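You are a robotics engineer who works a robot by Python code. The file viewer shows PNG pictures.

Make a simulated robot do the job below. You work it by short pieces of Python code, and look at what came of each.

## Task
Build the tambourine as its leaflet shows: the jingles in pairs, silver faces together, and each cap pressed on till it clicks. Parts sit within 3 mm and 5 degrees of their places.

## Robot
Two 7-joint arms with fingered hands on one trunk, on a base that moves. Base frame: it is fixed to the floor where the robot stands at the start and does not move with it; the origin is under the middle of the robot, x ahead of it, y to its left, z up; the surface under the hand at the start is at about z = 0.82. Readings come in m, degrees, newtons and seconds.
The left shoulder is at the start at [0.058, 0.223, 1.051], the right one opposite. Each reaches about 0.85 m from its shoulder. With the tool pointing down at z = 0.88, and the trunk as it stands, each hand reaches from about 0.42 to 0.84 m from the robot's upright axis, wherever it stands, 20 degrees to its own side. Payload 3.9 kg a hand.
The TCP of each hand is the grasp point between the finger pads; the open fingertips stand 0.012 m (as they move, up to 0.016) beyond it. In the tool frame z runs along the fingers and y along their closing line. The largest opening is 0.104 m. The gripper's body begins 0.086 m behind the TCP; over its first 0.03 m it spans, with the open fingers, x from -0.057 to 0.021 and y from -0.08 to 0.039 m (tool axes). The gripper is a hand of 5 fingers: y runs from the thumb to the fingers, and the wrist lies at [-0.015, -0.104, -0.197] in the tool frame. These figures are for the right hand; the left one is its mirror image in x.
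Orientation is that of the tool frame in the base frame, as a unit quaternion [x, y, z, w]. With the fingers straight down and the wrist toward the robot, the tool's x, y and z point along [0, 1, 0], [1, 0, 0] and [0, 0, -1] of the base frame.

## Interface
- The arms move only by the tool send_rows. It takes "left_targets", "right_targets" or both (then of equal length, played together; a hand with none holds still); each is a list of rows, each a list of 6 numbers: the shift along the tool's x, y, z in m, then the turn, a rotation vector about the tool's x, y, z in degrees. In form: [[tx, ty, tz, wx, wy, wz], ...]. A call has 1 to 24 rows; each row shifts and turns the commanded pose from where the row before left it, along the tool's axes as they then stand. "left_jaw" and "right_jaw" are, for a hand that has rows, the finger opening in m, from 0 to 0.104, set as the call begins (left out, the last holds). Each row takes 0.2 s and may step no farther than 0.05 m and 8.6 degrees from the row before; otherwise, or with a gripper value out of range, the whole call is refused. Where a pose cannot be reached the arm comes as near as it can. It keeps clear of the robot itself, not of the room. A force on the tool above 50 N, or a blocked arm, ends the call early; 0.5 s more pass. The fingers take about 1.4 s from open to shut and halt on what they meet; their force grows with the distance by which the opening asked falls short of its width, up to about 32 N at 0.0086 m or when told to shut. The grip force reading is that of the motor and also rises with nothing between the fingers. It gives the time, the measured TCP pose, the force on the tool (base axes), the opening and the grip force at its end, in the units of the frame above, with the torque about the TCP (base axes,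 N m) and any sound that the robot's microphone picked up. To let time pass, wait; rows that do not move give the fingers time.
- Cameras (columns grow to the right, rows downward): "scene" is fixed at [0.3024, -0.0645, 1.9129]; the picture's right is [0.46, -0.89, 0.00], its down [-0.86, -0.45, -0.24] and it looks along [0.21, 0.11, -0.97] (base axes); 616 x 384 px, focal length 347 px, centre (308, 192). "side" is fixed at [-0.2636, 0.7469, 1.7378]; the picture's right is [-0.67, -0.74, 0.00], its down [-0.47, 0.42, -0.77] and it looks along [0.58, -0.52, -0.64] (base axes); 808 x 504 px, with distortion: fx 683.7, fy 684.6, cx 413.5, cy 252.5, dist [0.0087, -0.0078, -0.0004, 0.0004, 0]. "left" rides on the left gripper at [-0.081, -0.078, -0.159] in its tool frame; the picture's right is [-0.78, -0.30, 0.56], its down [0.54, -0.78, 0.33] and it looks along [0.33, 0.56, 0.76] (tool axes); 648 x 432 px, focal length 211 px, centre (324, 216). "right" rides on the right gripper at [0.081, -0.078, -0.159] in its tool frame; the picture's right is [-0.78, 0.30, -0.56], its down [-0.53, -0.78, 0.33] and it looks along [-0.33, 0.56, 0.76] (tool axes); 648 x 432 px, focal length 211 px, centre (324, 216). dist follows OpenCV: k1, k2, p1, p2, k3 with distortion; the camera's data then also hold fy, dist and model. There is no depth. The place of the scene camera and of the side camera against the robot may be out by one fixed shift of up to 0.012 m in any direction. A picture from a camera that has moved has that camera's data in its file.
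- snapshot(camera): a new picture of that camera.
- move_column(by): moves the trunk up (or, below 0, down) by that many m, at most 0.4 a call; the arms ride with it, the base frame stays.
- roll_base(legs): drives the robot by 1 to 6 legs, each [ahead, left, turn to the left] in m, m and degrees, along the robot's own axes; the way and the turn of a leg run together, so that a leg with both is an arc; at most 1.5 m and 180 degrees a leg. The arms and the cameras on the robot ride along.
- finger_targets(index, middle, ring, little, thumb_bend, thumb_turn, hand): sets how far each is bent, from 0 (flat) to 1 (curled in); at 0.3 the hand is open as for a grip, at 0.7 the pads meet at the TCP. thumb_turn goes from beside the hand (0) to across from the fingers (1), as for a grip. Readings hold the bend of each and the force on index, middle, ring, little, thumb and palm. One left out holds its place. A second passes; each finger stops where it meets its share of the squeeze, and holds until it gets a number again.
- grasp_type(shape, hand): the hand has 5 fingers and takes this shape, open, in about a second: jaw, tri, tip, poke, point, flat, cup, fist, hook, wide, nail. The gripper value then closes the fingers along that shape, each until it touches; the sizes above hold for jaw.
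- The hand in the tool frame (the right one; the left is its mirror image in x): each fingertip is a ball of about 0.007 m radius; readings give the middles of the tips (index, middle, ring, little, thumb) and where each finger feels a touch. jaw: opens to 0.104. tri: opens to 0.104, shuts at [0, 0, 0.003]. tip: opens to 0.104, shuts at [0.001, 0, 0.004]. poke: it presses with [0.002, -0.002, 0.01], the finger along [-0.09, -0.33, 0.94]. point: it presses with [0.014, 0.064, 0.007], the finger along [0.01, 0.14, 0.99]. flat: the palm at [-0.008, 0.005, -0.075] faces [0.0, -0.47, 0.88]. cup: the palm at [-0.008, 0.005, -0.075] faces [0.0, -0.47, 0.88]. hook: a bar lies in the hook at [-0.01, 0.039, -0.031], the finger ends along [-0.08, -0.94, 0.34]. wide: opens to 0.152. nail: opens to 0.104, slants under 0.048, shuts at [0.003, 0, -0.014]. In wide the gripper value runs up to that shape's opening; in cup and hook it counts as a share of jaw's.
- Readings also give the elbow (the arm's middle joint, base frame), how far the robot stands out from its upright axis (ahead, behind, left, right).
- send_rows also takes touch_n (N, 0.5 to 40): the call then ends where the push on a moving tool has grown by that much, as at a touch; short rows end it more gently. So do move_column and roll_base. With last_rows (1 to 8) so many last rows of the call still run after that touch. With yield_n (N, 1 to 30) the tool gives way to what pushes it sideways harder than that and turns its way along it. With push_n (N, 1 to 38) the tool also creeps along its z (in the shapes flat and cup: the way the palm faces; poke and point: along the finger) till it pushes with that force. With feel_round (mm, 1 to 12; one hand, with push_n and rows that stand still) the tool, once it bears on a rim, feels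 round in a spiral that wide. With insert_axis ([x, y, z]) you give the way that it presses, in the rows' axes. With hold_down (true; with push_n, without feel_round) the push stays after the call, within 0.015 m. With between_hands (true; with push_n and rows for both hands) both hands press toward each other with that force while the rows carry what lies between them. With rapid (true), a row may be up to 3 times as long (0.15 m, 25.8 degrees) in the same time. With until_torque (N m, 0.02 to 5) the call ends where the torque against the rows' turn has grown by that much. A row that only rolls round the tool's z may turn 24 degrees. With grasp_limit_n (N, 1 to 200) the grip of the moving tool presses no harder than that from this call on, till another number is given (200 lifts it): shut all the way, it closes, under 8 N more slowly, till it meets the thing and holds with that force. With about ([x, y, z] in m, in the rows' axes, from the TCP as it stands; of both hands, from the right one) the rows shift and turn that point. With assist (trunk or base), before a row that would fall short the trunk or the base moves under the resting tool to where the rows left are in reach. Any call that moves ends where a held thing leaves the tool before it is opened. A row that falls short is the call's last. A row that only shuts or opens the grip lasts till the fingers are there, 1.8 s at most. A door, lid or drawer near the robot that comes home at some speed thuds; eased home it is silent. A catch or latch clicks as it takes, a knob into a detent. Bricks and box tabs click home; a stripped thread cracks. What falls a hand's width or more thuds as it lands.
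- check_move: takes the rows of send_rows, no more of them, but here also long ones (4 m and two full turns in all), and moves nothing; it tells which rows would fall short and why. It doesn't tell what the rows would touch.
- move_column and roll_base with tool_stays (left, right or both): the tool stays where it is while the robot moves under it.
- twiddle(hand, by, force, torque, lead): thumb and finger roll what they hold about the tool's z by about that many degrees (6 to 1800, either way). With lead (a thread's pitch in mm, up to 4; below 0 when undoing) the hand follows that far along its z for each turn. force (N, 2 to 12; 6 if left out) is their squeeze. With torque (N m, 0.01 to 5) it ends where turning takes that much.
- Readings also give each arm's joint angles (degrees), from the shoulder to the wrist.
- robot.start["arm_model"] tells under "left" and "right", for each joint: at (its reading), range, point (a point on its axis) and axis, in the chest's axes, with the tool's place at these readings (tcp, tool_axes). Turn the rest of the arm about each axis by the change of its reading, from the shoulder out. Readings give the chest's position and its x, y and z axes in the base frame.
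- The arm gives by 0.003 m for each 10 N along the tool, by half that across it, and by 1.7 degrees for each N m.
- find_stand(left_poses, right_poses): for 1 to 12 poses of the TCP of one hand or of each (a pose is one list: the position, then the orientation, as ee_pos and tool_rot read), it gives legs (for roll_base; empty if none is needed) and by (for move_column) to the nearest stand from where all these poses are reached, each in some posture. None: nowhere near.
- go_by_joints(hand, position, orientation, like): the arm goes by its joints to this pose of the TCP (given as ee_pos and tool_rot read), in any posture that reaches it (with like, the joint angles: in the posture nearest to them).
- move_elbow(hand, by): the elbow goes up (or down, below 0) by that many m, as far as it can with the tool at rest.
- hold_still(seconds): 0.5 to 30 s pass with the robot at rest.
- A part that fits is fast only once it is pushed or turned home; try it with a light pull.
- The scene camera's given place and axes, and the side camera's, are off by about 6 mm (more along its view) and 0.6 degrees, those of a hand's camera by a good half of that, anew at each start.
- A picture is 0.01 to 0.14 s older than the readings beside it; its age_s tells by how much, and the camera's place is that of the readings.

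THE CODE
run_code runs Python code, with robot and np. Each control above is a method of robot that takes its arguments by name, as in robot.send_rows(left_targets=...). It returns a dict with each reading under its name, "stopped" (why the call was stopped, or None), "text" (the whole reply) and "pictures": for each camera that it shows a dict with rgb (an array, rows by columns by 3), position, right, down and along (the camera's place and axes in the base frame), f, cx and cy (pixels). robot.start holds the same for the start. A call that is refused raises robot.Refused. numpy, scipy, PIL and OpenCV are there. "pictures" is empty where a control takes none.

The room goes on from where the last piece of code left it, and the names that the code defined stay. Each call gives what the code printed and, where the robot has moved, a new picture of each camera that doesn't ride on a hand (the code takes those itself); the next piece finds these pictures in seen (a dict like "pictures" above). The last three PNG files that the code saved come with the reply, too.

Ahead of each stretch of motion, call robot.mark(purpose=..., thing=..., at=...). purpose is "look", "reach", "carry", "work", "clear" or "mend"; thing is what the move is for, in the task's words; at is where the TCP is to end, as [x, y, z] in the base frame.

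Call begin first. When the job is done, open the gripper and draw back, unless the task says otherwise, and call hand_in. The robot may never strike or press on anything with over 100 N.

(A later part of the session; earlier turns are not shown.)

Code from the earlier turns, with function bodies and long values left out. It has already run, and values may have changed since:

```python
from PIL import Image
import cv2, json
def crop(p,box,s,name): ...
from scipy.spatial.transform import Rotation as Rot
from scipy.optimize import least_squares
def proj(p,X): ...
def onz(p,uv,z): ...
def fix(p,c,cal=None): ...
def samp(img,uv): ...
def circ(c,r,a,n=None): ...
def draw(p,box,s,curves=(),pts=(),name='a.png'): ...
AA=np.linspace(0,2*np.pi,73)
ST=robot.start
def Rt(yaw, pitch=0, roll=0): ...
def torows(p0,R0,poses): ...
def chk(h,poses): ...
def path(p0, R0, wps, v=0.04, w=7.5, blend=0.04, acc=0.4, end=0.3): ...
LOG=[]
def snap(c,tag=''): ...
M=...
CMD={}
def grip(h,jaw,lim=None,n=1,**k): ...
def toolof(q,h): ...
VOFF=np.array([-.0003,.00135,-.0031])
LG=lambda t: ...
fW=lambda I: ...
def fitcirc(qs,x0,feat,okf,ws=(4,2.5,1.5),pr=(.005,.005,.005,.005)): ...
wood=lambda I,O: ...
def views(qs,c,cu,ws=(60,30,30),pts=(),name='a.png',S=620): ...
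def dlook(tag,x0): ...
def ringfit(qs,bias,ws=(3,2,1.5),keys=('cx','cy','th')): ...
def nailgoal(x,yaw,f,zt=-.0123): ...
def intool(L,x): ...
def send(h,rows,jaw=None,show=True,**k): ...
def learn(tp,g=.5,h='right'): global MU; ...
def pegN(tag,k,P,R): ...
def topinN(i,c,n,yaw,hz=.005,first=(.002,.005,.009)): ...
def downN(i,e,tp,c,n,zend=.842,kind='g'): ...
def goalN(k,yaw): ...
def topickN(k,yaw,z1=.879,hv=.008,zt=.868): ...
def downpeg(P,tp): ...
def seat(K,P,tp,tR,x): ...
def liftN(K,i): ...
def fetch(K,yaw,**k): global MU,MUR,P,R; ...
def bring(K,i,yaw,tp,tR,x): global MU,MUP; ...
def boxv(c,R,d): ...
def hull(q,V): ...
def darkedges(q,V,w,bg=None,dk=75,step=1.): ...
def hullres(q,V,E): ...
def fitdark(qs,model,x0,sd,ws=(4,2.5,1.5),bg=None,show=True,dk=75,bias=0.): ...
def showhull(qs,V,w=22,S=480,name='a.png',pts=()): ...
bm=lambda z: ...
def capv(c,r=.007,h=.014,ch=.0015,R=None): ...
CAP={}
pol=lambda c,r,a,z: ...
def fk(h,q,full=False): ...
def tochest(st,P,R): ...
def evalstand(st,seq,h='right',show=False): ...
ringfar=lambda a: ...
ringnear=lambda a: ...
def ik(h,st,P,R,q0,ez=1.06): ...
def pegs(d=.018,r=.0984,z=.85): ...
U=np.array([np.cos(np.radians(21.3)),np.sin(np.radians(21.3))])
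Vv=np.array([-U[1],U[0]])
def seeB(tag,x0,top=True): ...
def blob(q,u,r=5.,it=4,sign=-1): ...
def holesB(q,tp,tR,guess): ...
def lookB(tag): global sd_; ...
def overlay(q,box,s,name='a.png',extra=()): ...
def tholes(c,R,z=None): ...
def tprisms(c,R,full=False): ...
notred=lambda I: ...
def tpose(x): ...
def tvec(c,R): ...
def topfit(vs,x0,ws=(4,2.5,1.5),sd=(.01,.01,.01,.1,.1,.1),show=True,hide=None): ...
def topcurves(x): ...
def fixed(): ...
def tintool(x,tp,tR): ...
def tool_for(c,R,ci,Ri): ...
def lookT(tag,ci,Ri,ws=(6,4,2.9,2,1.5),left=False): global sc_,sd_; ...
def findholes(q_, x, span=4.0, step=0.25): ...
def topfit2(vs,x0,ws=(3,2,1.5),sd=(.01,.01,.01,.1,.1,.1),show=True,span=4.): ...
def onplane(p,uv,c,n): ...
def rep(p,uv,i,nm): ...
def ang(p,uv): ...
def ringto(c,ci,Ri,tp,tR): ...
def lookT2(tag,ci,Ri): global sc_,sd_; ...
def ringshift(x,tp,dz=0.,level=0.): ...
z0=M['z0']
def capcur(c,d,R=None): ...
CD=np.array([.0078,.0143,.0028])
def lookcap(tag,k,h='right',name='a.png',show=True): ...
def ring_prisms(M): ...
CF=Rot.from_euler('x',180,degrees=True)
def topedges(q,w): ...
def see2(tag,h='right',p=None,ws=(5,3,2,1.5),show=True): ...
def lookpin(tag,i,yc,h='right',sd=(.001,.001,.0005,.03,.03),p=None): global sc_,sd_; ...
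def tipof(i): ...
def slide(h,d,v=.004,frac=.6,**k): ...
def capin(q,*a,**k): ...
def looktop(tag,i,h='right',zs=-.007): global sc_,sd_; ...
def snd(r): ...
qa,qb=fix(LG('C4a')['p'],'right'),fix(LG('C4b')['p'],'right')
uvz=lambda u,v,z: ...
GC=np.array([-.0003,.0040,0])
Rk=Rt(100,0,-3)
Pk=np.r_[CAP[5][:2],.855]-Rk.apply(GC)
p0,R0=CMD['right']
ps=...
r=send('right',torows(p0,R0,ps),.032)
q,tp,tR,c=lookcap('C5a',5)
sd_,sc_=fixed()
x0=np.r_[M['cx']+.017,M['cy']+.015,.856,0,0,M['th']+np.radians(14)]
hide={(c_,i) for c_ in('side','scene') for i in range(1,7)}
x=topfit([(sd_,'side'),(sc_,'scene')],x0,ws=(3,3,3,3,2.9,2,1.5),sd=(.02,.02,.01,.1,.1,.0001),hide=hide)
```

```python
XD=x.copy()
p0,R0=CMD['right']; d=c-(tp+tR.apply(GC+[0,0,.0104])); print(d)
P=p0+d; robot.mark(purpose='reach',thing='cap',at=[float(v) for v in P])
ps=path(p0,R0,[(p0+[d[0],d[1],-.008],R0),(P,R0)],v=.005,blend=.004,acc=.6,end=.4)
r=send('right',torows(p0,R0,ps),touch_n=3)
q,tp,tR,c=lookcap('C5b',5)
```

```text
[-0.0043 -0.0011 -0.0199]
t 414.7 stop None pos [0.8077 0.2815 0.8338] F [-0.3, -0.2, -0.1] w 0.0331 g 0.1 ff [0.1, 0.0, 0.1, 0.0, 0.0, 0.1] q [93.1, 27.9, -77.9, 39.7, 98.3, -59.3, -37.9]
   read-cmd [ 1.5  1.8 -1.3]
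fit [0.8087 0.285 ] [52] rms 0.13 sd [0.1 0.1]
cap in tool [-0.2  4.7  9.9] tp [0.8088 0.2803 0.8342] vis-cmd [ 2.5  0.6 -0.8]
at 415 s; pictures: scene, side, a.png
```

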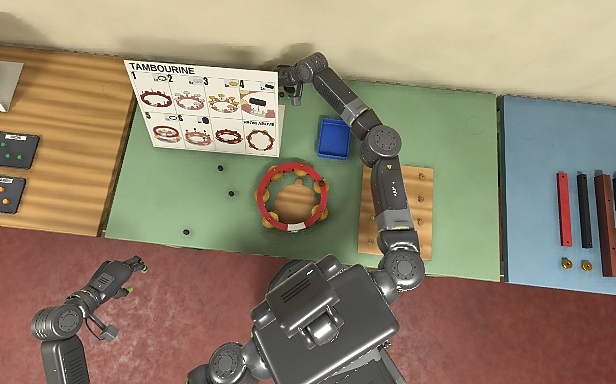

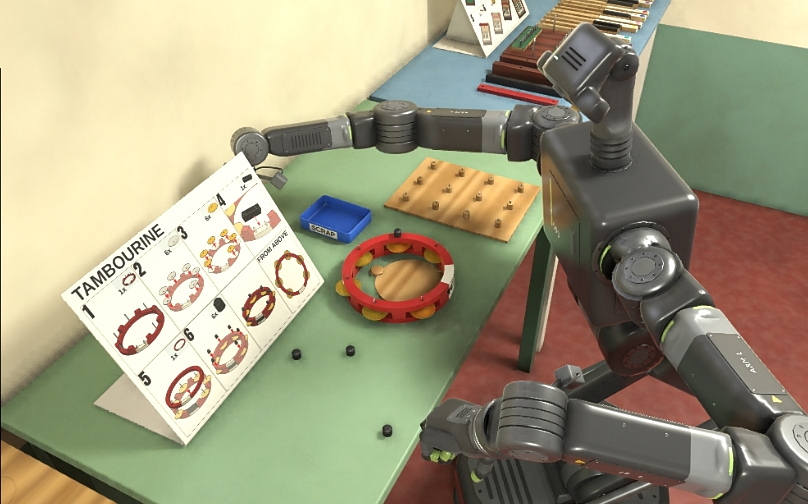

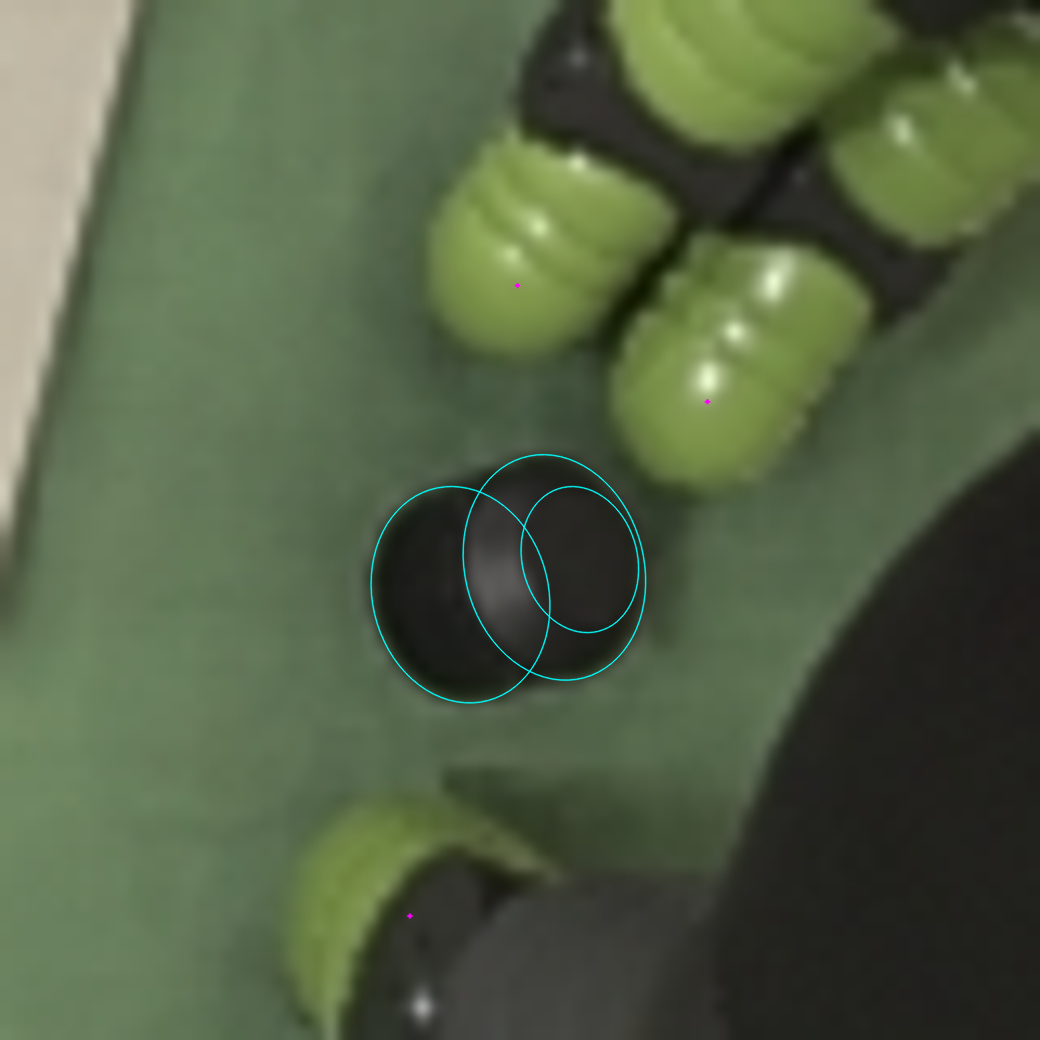

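```python
def takecap(tag,c,tp,tR,h='right',lim=6):
    r=grip(h,0.,lim); p=snap(h,tag); q=fix(p,h); n=tR.inv().apply([0,0,1]); ct=tR.inv().apply(c-tp)
    y0=np.r_[ct,n[1],-n[0]]; y,_,_=capin(q,h,y0,(.0015,.0015,.0005,.03,.03)); print('prior',np.round(y0[:3]*1000,1),np.round(np.degrees(y0[3:]),1)); return y
y_pick=takecap('C5c',c,tp,tR)
# displaced ring as a rigid move of the model: X' = TT[1]*(X-C0)+TT[0]
XD[5]=np.radians(-143.75); cD,RD=tpose(XD); C0=np.array([M['ux'],M['uy'],M['uz']]); DR=RD*Rot.from_euler('z',-M['th'])
fw=lambda X:cD+DR.apply(np.asarray(X)-C0); bw=lambda X:C0+DR.inv().apply(np.asarray(X)-cD)
def toring(p):
    z=dict(p); z['position']=bw(p['position'])
    for k in('right','down','along'): z[k]=DR.inv().apply(p[k])
    return z
print(fw(tipof(3)),fw(tipof(2)))
def capR(y): return Rot.from_rotvec([y[3],y[4],0])*CF
def align(R,y,up):
    a=(R*capR(y)).apply([0,0,1]); v=np.cross(a,up); return Rot.from_rotvec(v/max(np.linalg.norm(v),1e-9)*np.arcsin(np.linalg.norm(v)))*R
up=DR.apply([0,0,1]); Rp=align(Rt(150),y_pick,up); Pp=fw(tipof(3)+[0,0,.012])-Rp.apply(y_pick[:3])-[.002,-.001,-.001]; p0,R0=CMD['right']
ps=path(p0,R0,[(p0+[0,0,.025],R0),(uvz(.85,-.15,.905),R0),(Pp+[.03,-.005,.02],Rt(146)),(Pp,Rp)],v=.04,w=7,blend=.05,acc=.2,end=.2); print(len(ps),chk('right',ps)[:100])
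print([np.round([p_[:2]@U[:2],p_[:2]@Vv[:2],p_[2],np.degrees(np.arctan2(*R_.apply([0,1,0])[1::-1]))],3).tolist() for p_,R_ in ps])
```

```text
t 417.0 stop None pos [0.8074 0.2805 0.836 ] F [-0.2, 0.6, 0.3] w 0.0074 g 3.7 ff [2.1, 2.7, 0.0, 0.1, 4.3, 0.0] q [93.0, 28.4, -78.0, 40.6, 98.2, -59.2, -37.4]
   read-cmd [1.2 0.8 0.9]
   tips [0.0093, 0.0084, 0.0043] [-0.0092, 0.0085, 0.0042] [-0.0004, -0.0148, 0.0033] [('right_touch', [[0.0054, 0.0039, 0.0038], [-0.0058, 0.0054, 0.0039], None, None, [0.0006, -0.0092, 0.0031]])]
cap in tool [ 0.9 -0.3 10.1] tilt [-0.4  3.2] 31 rms 0.19 sd [0.3 0.3 0.5 1.4 1.5]
prior [-0.2  4.7  9.9] [-0.3  3.3]
[0.5996 0.0969 0.8761] [0.5769 0.0132 0.8799]
15 every row is in reach
right fingertips at the last pose, as now bent (base frame): [[0.584, 0.095, 0
[[0.853, -0.032, 0.843, 100.0], [0.853, -0.035, 0.858, 100.0], [0.852, -0.056, 0.869, 100.0], [0.852, -0.086, 0.881, 100.0], [0.848, -0.123, 0.895, 100.0], [0.827, -0.144, 0.905, 103.559], [0.797, -0.148, 0.908, 110.506], [0.762, -0.146, 0.91, 117.454], [0.727, -0.145, 0.913, 124.403], [0.693, -0.143, 0.915, 131.351], [0.658, -0.142, 0.917, 138.299], [0.63, -0.14, 0.918, 143.857], [0.61, -0.135, 0.912, 147.383], [0.599, -0.128, 0.904, 149.168], [0.593, -0.125, 0.899, 150.052]]
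at 417 s; pictures: scene, side, b.png
```

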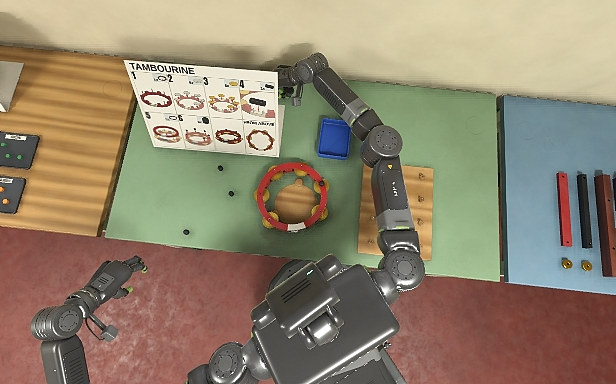

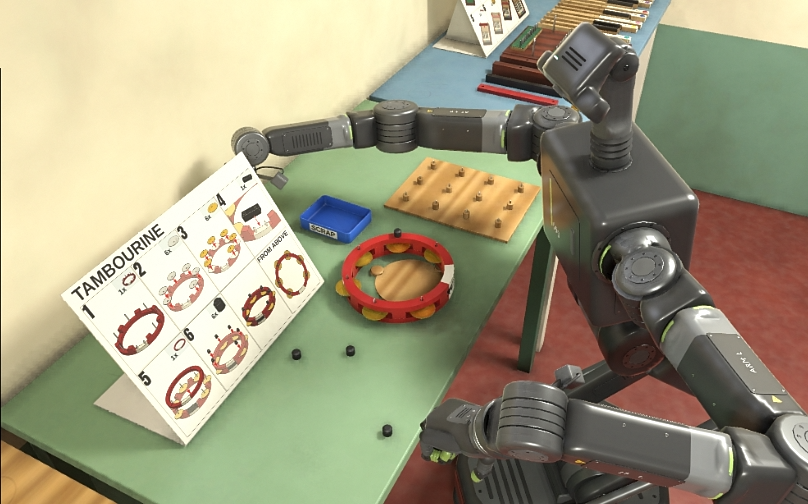

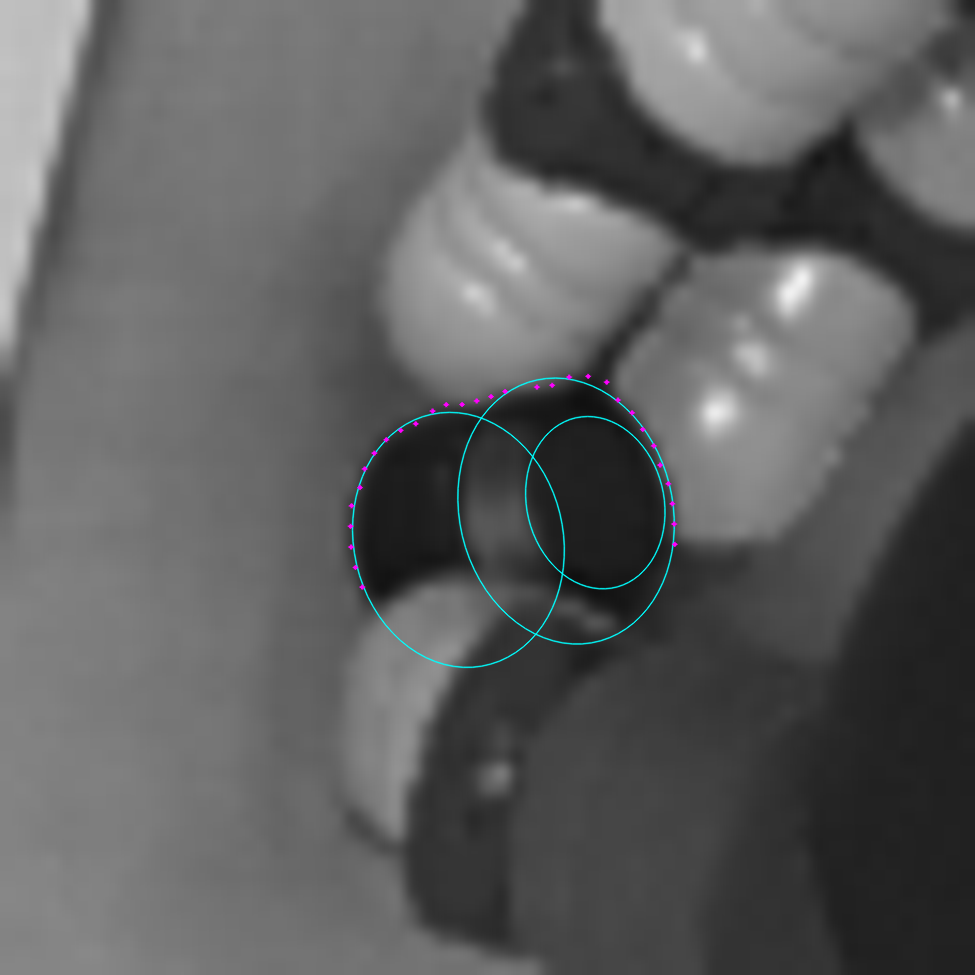

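```python
def pinchc(h='right'):
    t=np.array(ST[h+'_fingertips'])[[0,1,4]]; A=2*(t[:2,:2]-t[2,:2]); b=(t[:2,:2]**2).sum(1)-(t[2,:2]**2).sum(); c=np.linalg.solve(A,b)
    return np.r_[c+[-.0003,.0028],t[:,2].mean()-.0031]
def capin2(q,y0,sdz=.002,sdt=.06,h='right',name='b.png',pc=True):
    tp,tR=toolof(q,h); y0=np.array(y0); y=y0.copy(); z=dict(q); z['rgb']=np.repeat(q['rgb'].max(2)[...,None],3,2); PC=pinchc(h)
    def pose_(y): return tp+tR.apply(y[:3]),tR*capR(y)
    def model(y): c,R=pose_(y); return capv(c,*CD,R)
    T=proj(q,tp+tR.apply(np.array(ST[h+'_fingertips'])[[0,4]]+VOFF))
    for w in(3,2,1.5):
        E=darkedges(z,model(y),w,None,70); E=E[(np.linalg.norm(E[:,:2]-T[1],axis=1)>12.5)&(E[:,3]<.5)]
        O=samp(q['rgb'],E[:,:2]+1.8*E[:,2:]); lime=(O[:,1]>O[:,2]*1.55)&(O[:,1]>O[:,0]); E=E[~(lime&(np.linalg.norm(E[:,:2]-T[0],axis=1)<9.5)&(y[2]>.0105))]
        def f(v):
            e=hullres(q,model(v),E)/.25; a=capR(v).apply([0,0,1]); m=v[:3]+a*(PC[2]-v[2])/a[2]
            return np.r_[np.sign(e)*np.sqrt(2*(np.sqrt(1+e*e)-1))*.6,(v-y0)[2:]/[sdz,sdt,sdt],(m-PC)[:2]/(.0005 if pc else .01)]
        s=least_squares(f,y,x_scale=[.001]*3+[.02]*2); y=s.x
    print('cap in tool',np.round(y[:3]*1000,1),'tilt',np.round(np.degrees(y[3:]),1),len(E),'rms',round(np.std(s.fun[:-5])*.25/.6,2),'pinch',np.round(PC*1000,1),'sd',np.round(np.sqrt(np.diag(np.linalg.inv(s.jac.T@s.jac)))*[1000,1000,1000,57,57],1))
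    c,R=pose_(y); u=proj(q,c)[0].astype(int); z=dict(q); z['rgb']=(255*(q['rgb']/255.)**.6).astype(np.uint8); bx=(u[0]-18,u[1]-22,u[0]+26,u[1]+22)
    if name: Image.fromarray(np.hstack([draw(z,bx,18,capcur(c,CD,R),[E[:,:2]],name=None),draw(z,bx,18,name=None)])).save(name)
    return y,c,R
q=fix(LG('C5c')['p'],'right'); y_pick,_,_=capin2(q,np.r_[0,.001,.0118,np.radians([-.3,3.3])])
```

```text
cap in tool [ 0.1  0.5 12.1] tilt [3.1 2.4] 21 rms 0.13 pinch [-0.3  1.5  0.8] sd [0.4 0.6 0.7 2.8 2.5]
at 417 s; pictures: b.png
```

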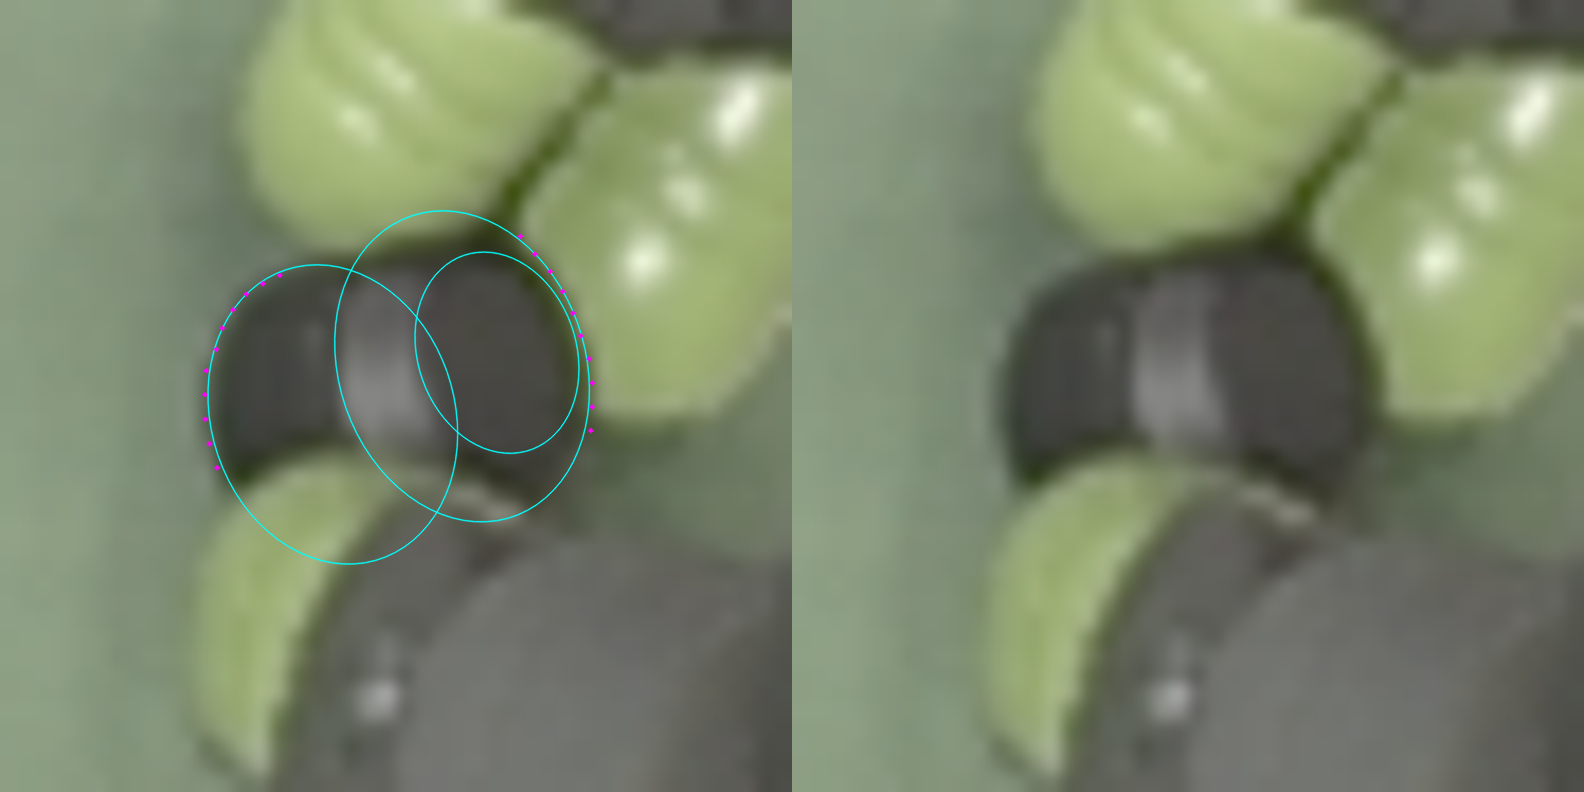

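```python
y_pick=np.r_[0,.0008,.0123,np.radians([.5,3.])]
Rp=align(Rt(150),y_pick,up); Pp=fw(tipof(3)+[0,0,.012])-Rp.apply(y_pick[:3])-[.002,-.001,-.001]; p0,R0=CMD['right']
ps=path(p0,R0,[(p0+[0,0,.025],R0),(uvz(.85,-.15,.908),R0),(Pp+[.03,-.005,.02],Rt(146)),(Pp,Rp)],v=.04,w=7,blend=.05,acc=.2,end=.2)
robot.mark(purpose='carry',thing='cap',at=[float(v) for v in Pp])
r=send('right',torows(p0,R0,ps)); snd(r)
def lookpin2(tag,i,y0,h='right',disp=False,p=None,sdz=.0007,sdt=.03):
    global sd_,sc_
    if p is None: p=snap(h,tag)
    sd_,sc_=fixed(); f_=toring if disp else (lambda z:z); q,tp,tR=see2(tag,h,f_(p)); y,c,R=capin2(q,y0,sdz,sdt,h,name=None); X=tipof(i); e=c-X
    print('cap-tip',np.round(e*1000,1),'axis',np.round(R.apply([0,0,1]),3),'vis-cmd',np.round(((fw(tp) if disp else tp)-CMD[h][0])*1000,1),ST[h+'_fingertips'][:2],ST[h+'_fingertips'][4])
    pc=[circ(X*[1,1,0]+[0,0,.864],.003,AA),circ(X*[1,1,0]+[0,0,.871],.002,AA),np.array([X,X-[0,0,.009]])]; cu=capcur(c,CD,R)+pc; ims=[]
    for z,w in((q,32),(f_(sd_),18),(f_(sc_),14)):
        u=proj(z,(X+c)/2)[0].astype(int); z=dict(z); z['rgb']=(255*(z['rgb']/255.)**.75).astype(np.uint8); bx=(u[0]-w,u[1]-w,u[0]+w,u[1]+w)
        ims.append(np.vstack([cv2.resize(draw(z,bx,560/2/w,k_,name=None),(560,560)) for k_ in(cu,[])]))
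    Image.fromarray(np.hstack(ims)).save('a.png'); return q,tp,tR,y,c,R,(DR.apply(e) if disp else e)
q,tp,tR,yc,c,R,e=lookpin2('C5d',3,y_pick,disp=True)
draw(q,(200,80,500,380),4,[np.array([tipof(i),tipof(i)-[0,0,.009]]) for i in range(1,7)]+capcur(tipof(2)-[0,0,.008],CD),[LOG[-1]['T'][:,3:5]],name='b.png');
```

```text
t 420.5 stop None pos [0.6002 0.0956 0.901 ] F [-0.1, -1.5, -0.1] w 0.0071 g 4.7 ff [2.0, 2.6, 0.1, 0.0, 4.2, 0.1] q [93.6, 54.4, -74.9, 101.8, 115.1, -75.0, -46.8]
   read-cmd [ 1.9 -2.3 -0.4]
   SOUND: []
see2 299 53 rms 0.2 shift [-1.5 -1.2  0.2] turn [-0.04  0.07 -0.22]
cap in tool [ 0.   0.9 12.2] tilt [0.7 3.1] 27 rms 0.15 pinch [-0.3  1.5  0.8] sd [0.3 0.3 0.5 1.5 1.5]
cap-tip [ 1.2 -1.1 12.6] axis [-0.003  0.006  1.   ] vis-cmd [ 3.4 -1.8 -0.5] [[0.0093, 0.0084, 0.0043], [-0.0092, 0.0085, 0.0042]] [-0.0004, -0.0148, 0.0033]
at 420 s; pictures: scene, side, a.png, b.png
```

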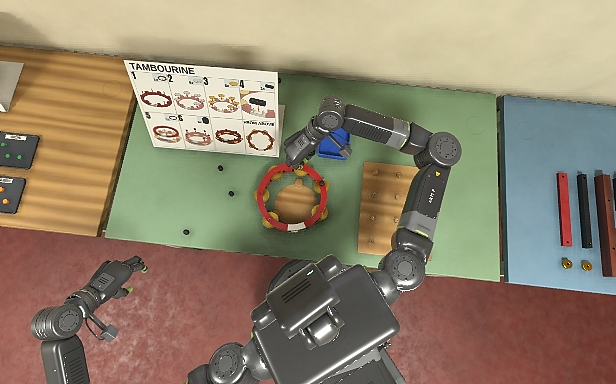

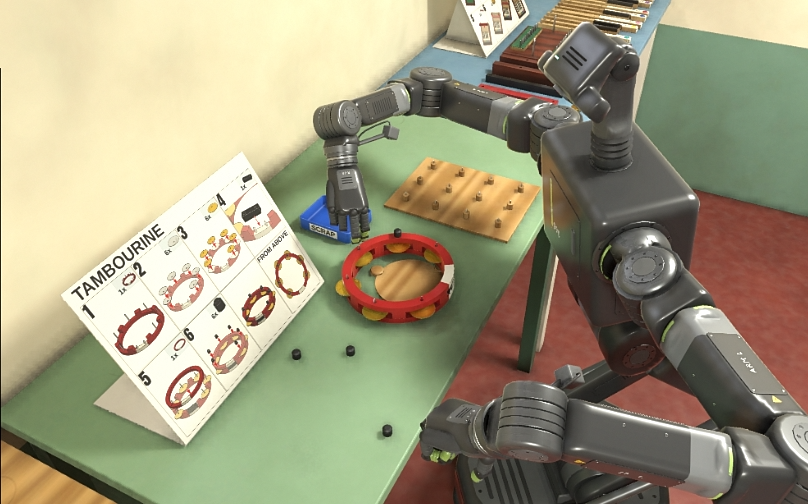

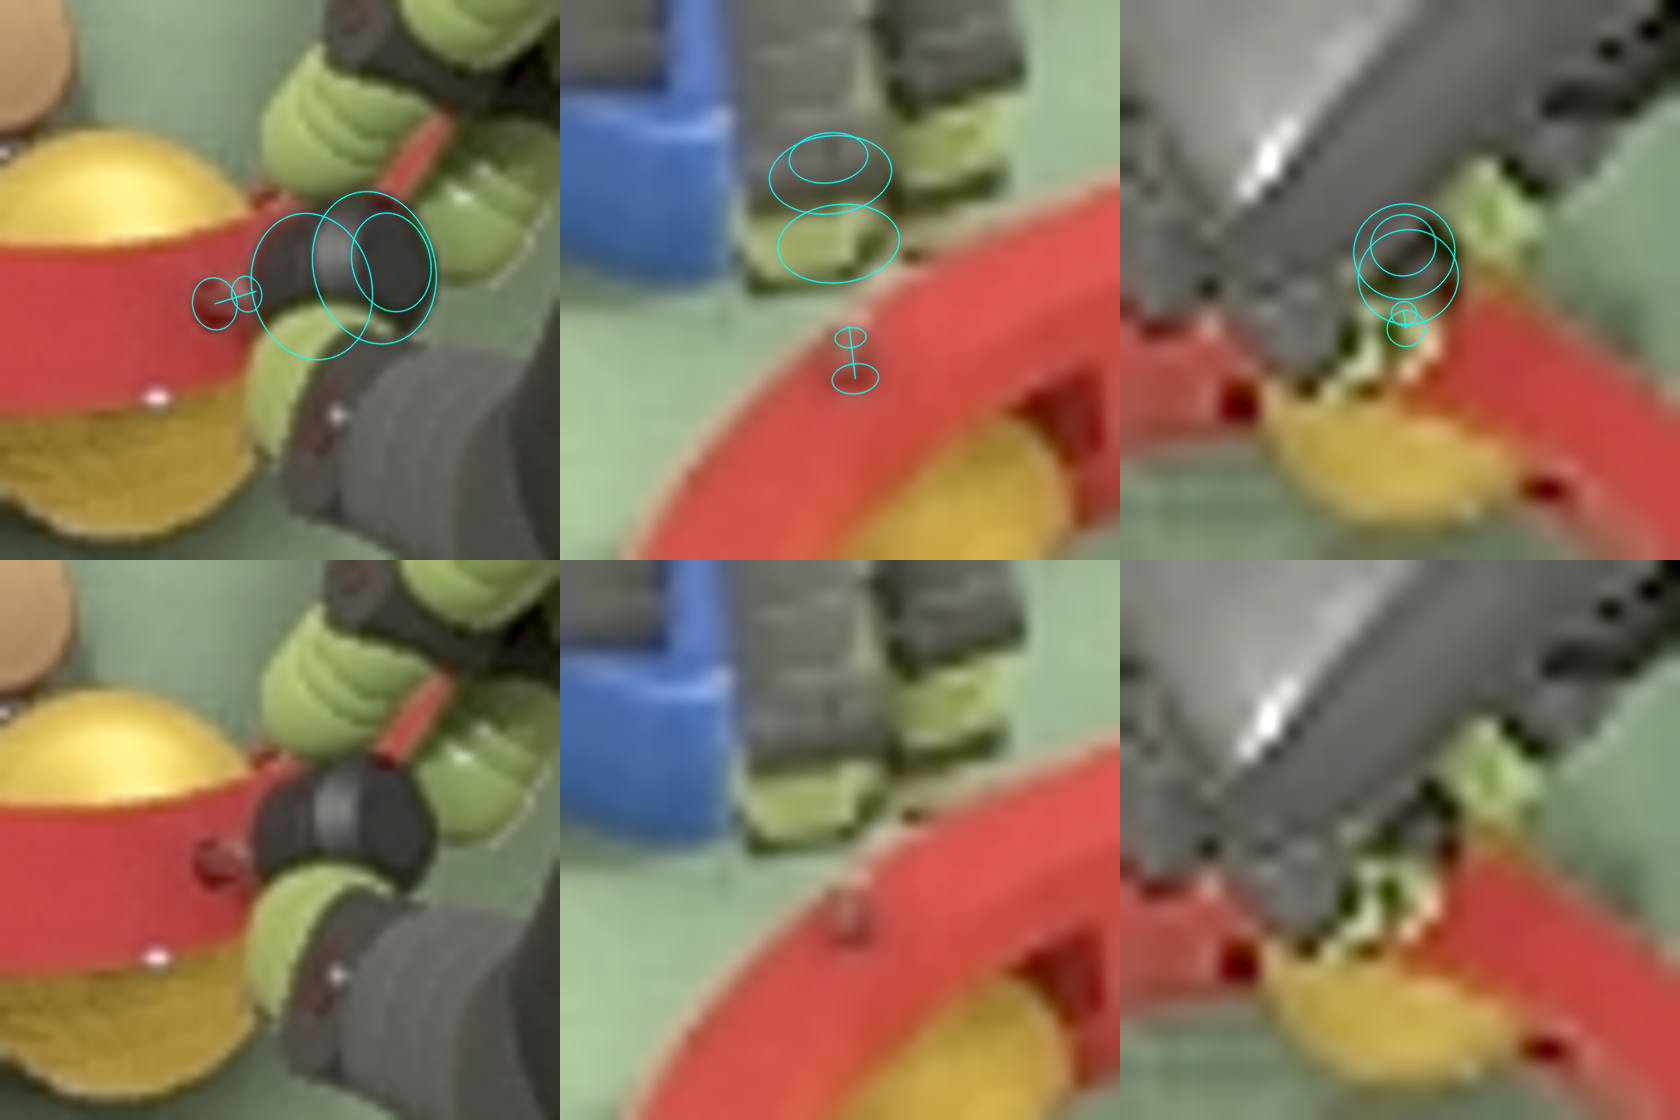

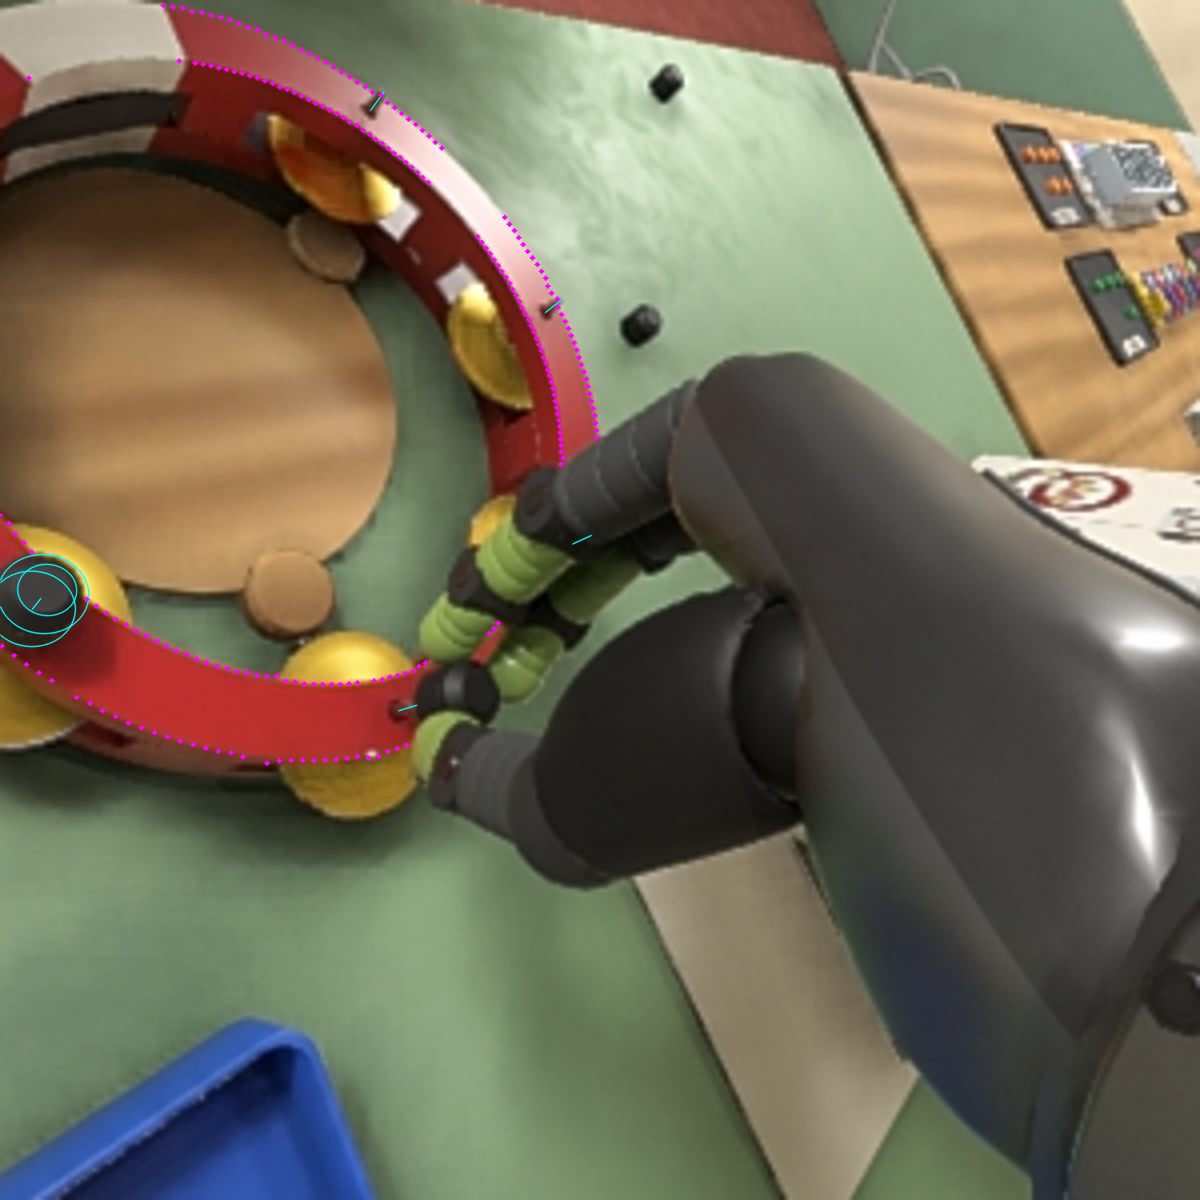

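```python
d=-e+up*.0025; robot.mark(purpose='carry',thing='cap',at=[float(v) for v in CMD['right'][0]+d])
r=slide('right',d,touch_n=3)
q,tp,tR,yc,c,R,e=lookpin2('C5e',3,y_pick,disp=True)
```

```text
t 421.6 stop None pos [0.5976 0.0972 0.892 ] F [-0.1, -0.2, -0.4] w 0.0071 g 3.7 ff [2.0, 2.7, 0.0, 0.0, 4.2, 0.1] q [92.5, 54.3, -75.1, 102.4, 114.3, -73.9, -46.7]
   read-cmd [ 0.8 -1.1  0.7]
see2 287 53 rms 0.2 shift [-1.8 -1.3  1.1] turn [-0.09 -0.02 -0.25]
cap in tool [ 0.   1.  12.2] tilt [0.6 3.1] 27 rms 0.2 pinch [-0.3  1.5  0.8] sd [0.3 0.3 0.5 1.5 1.5]
cap-tip [-1.5  0.8  3.7] axis [0.    0.005 1.   ] vis-cmd [ 1.9 -1.3  0.7] [[0.0093, 0.0084, 0.0043], [-0.0092, 0.0085, 0.0042]] [-0.0004, -0.0148, 0.0033]
at 422 s; pictures: scene, side, a.png
```

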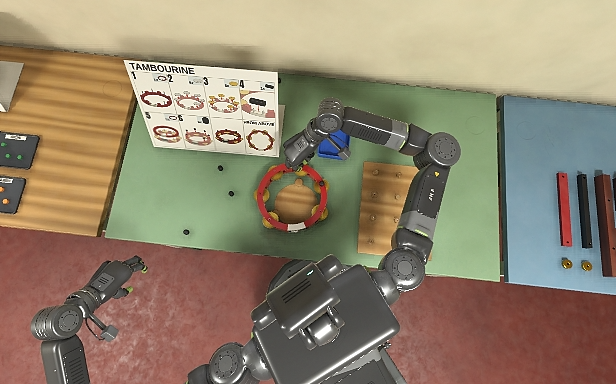

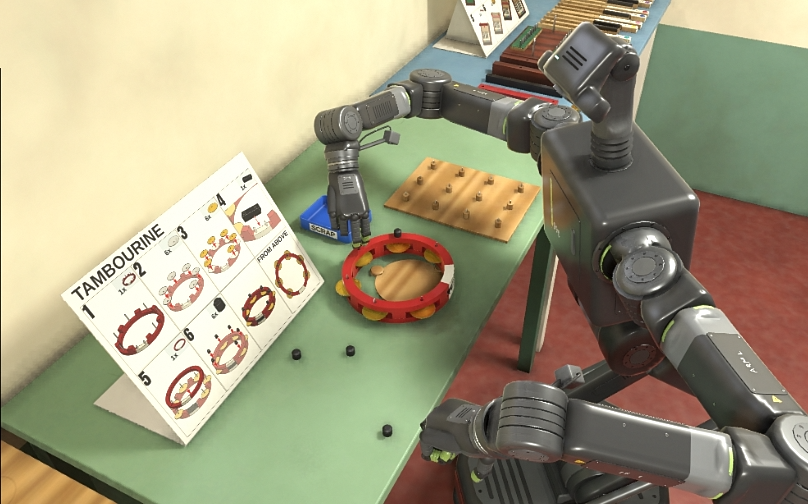

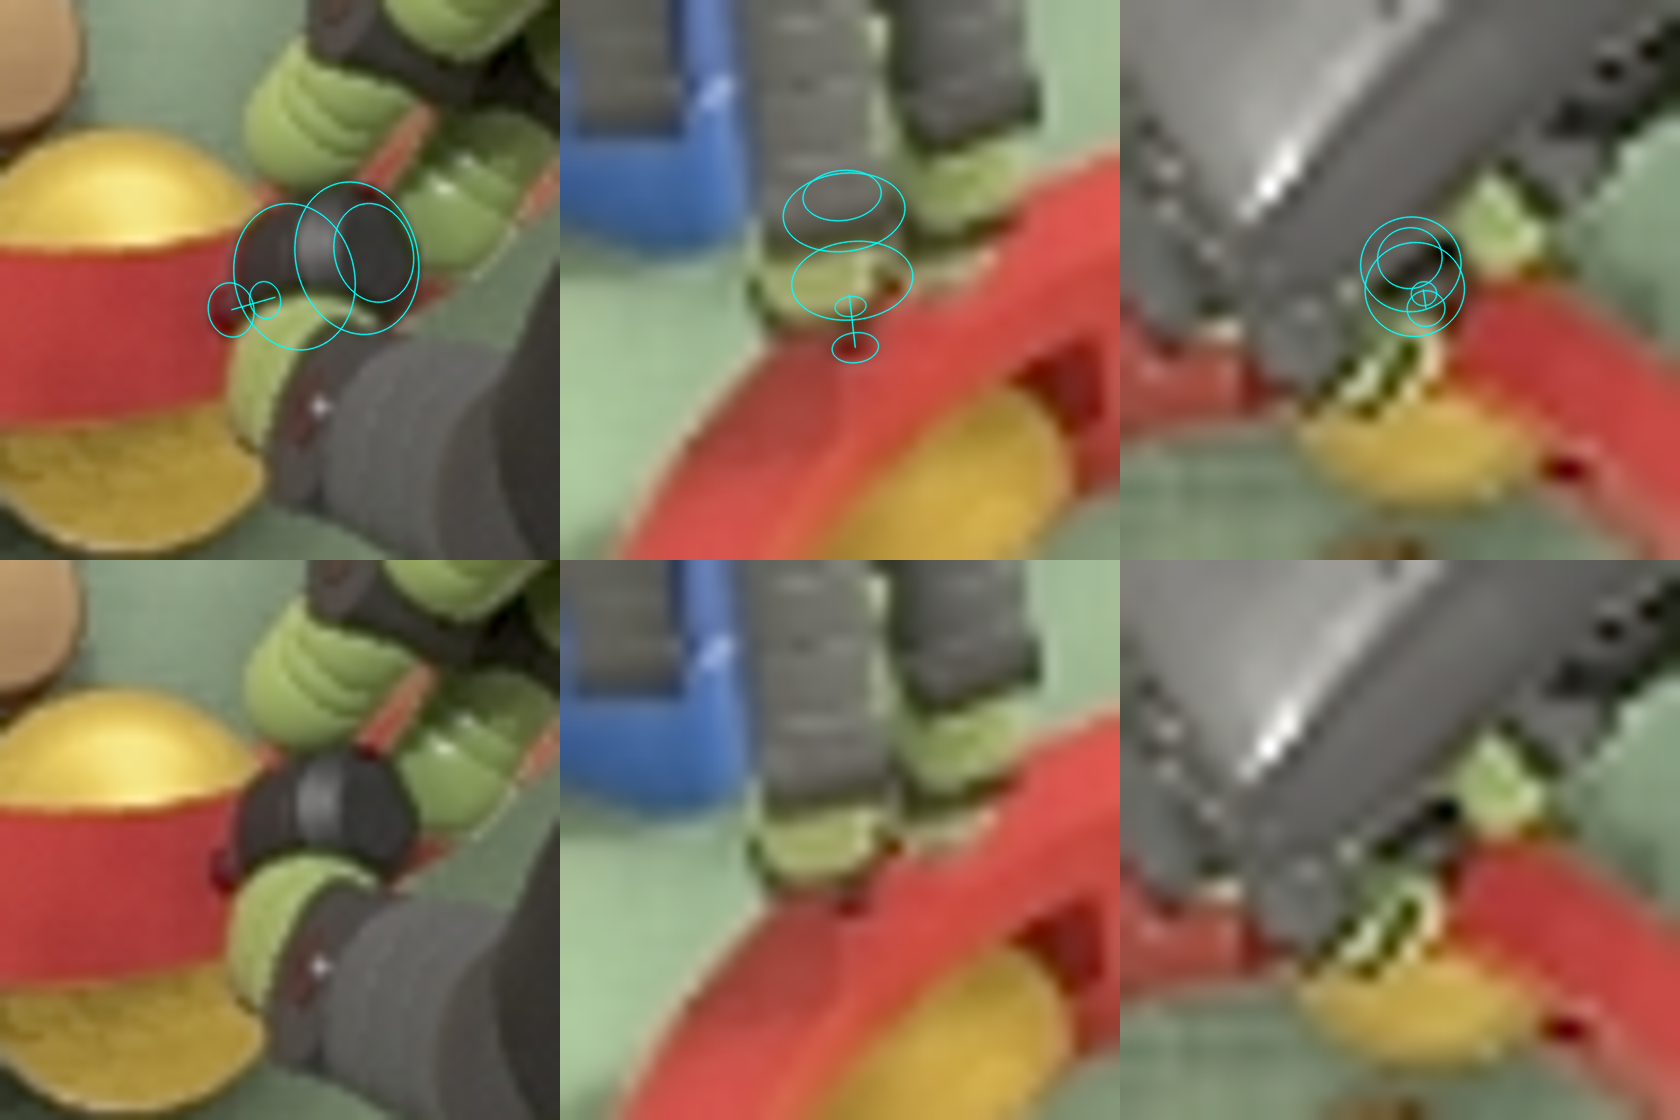

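```python
def insert(e,up,depth=.006,h='right',g=.85,touch=2.5):
    p0,R0=CMD[h]; hz=e@up; d=-(e-up*hz)*g; tot=hz+depth
    robot.mark(purpose='carry',thing='cap',at=[float(v) for v in p0+d-up*tot])
    zs=np.linspace(0,tot,int(np.ceil(tot/.0017))+1)[1:]; pre=min(max(hz-.002,0),.001)
    ps=[(p0+d-up*pre*.5,R0),(p0+d-up*pre,R0)]+[(p0+d-up*z_,R0) for z_ in zs if z_>pre]
    r=send(h,torows(p0,R0,ps),touch_n=touch); snd(r); return r
r=insert(e,up,.006)
q,tp,tR,yc,c,R,e=lookpin2('C5f',3,y_pick,disp=True,sdz=.001,sdt=.05)
```

```text
t 423.6 stop None pos [0.5975 0.0971 0.881 ] F [0.3, -0.3, -0.3] w 0.0072 g 4.3 ff [1.7, 3.1, 0.0, 0.0, 4.5, 0.1] q [91.4, 54.4, -75.4, 102.5, 113.5, -73.0, -47.3]
   read-cmd [-0.6 -0.4 -0.6]
   SOUND: []
see2 283 61 rms 0.21 shift [-0.8 -1.4  0. ] turn [-0.03  0.15 -0.21]
cap in tool [ 0.1  1.  12.3] tilt [1.  3.4] 26 rms 0.23 pinch [-0.5  1.4  0.8] sd [0.4 0.5 0.6 2.3 2.1]
cap-tip [-1.1  0.9 -6.7] axis [-0.001  0.012  1.   ] vis-cmd [ 0.9 -0.8  0. ] [[0.0092, 0.0082, 0.0043], [-0.0092, 0.0085, 0.0042]] [-0.0004, -0.0148, 0.0033]
at 424 s; pictures: scene, side, a.png
```

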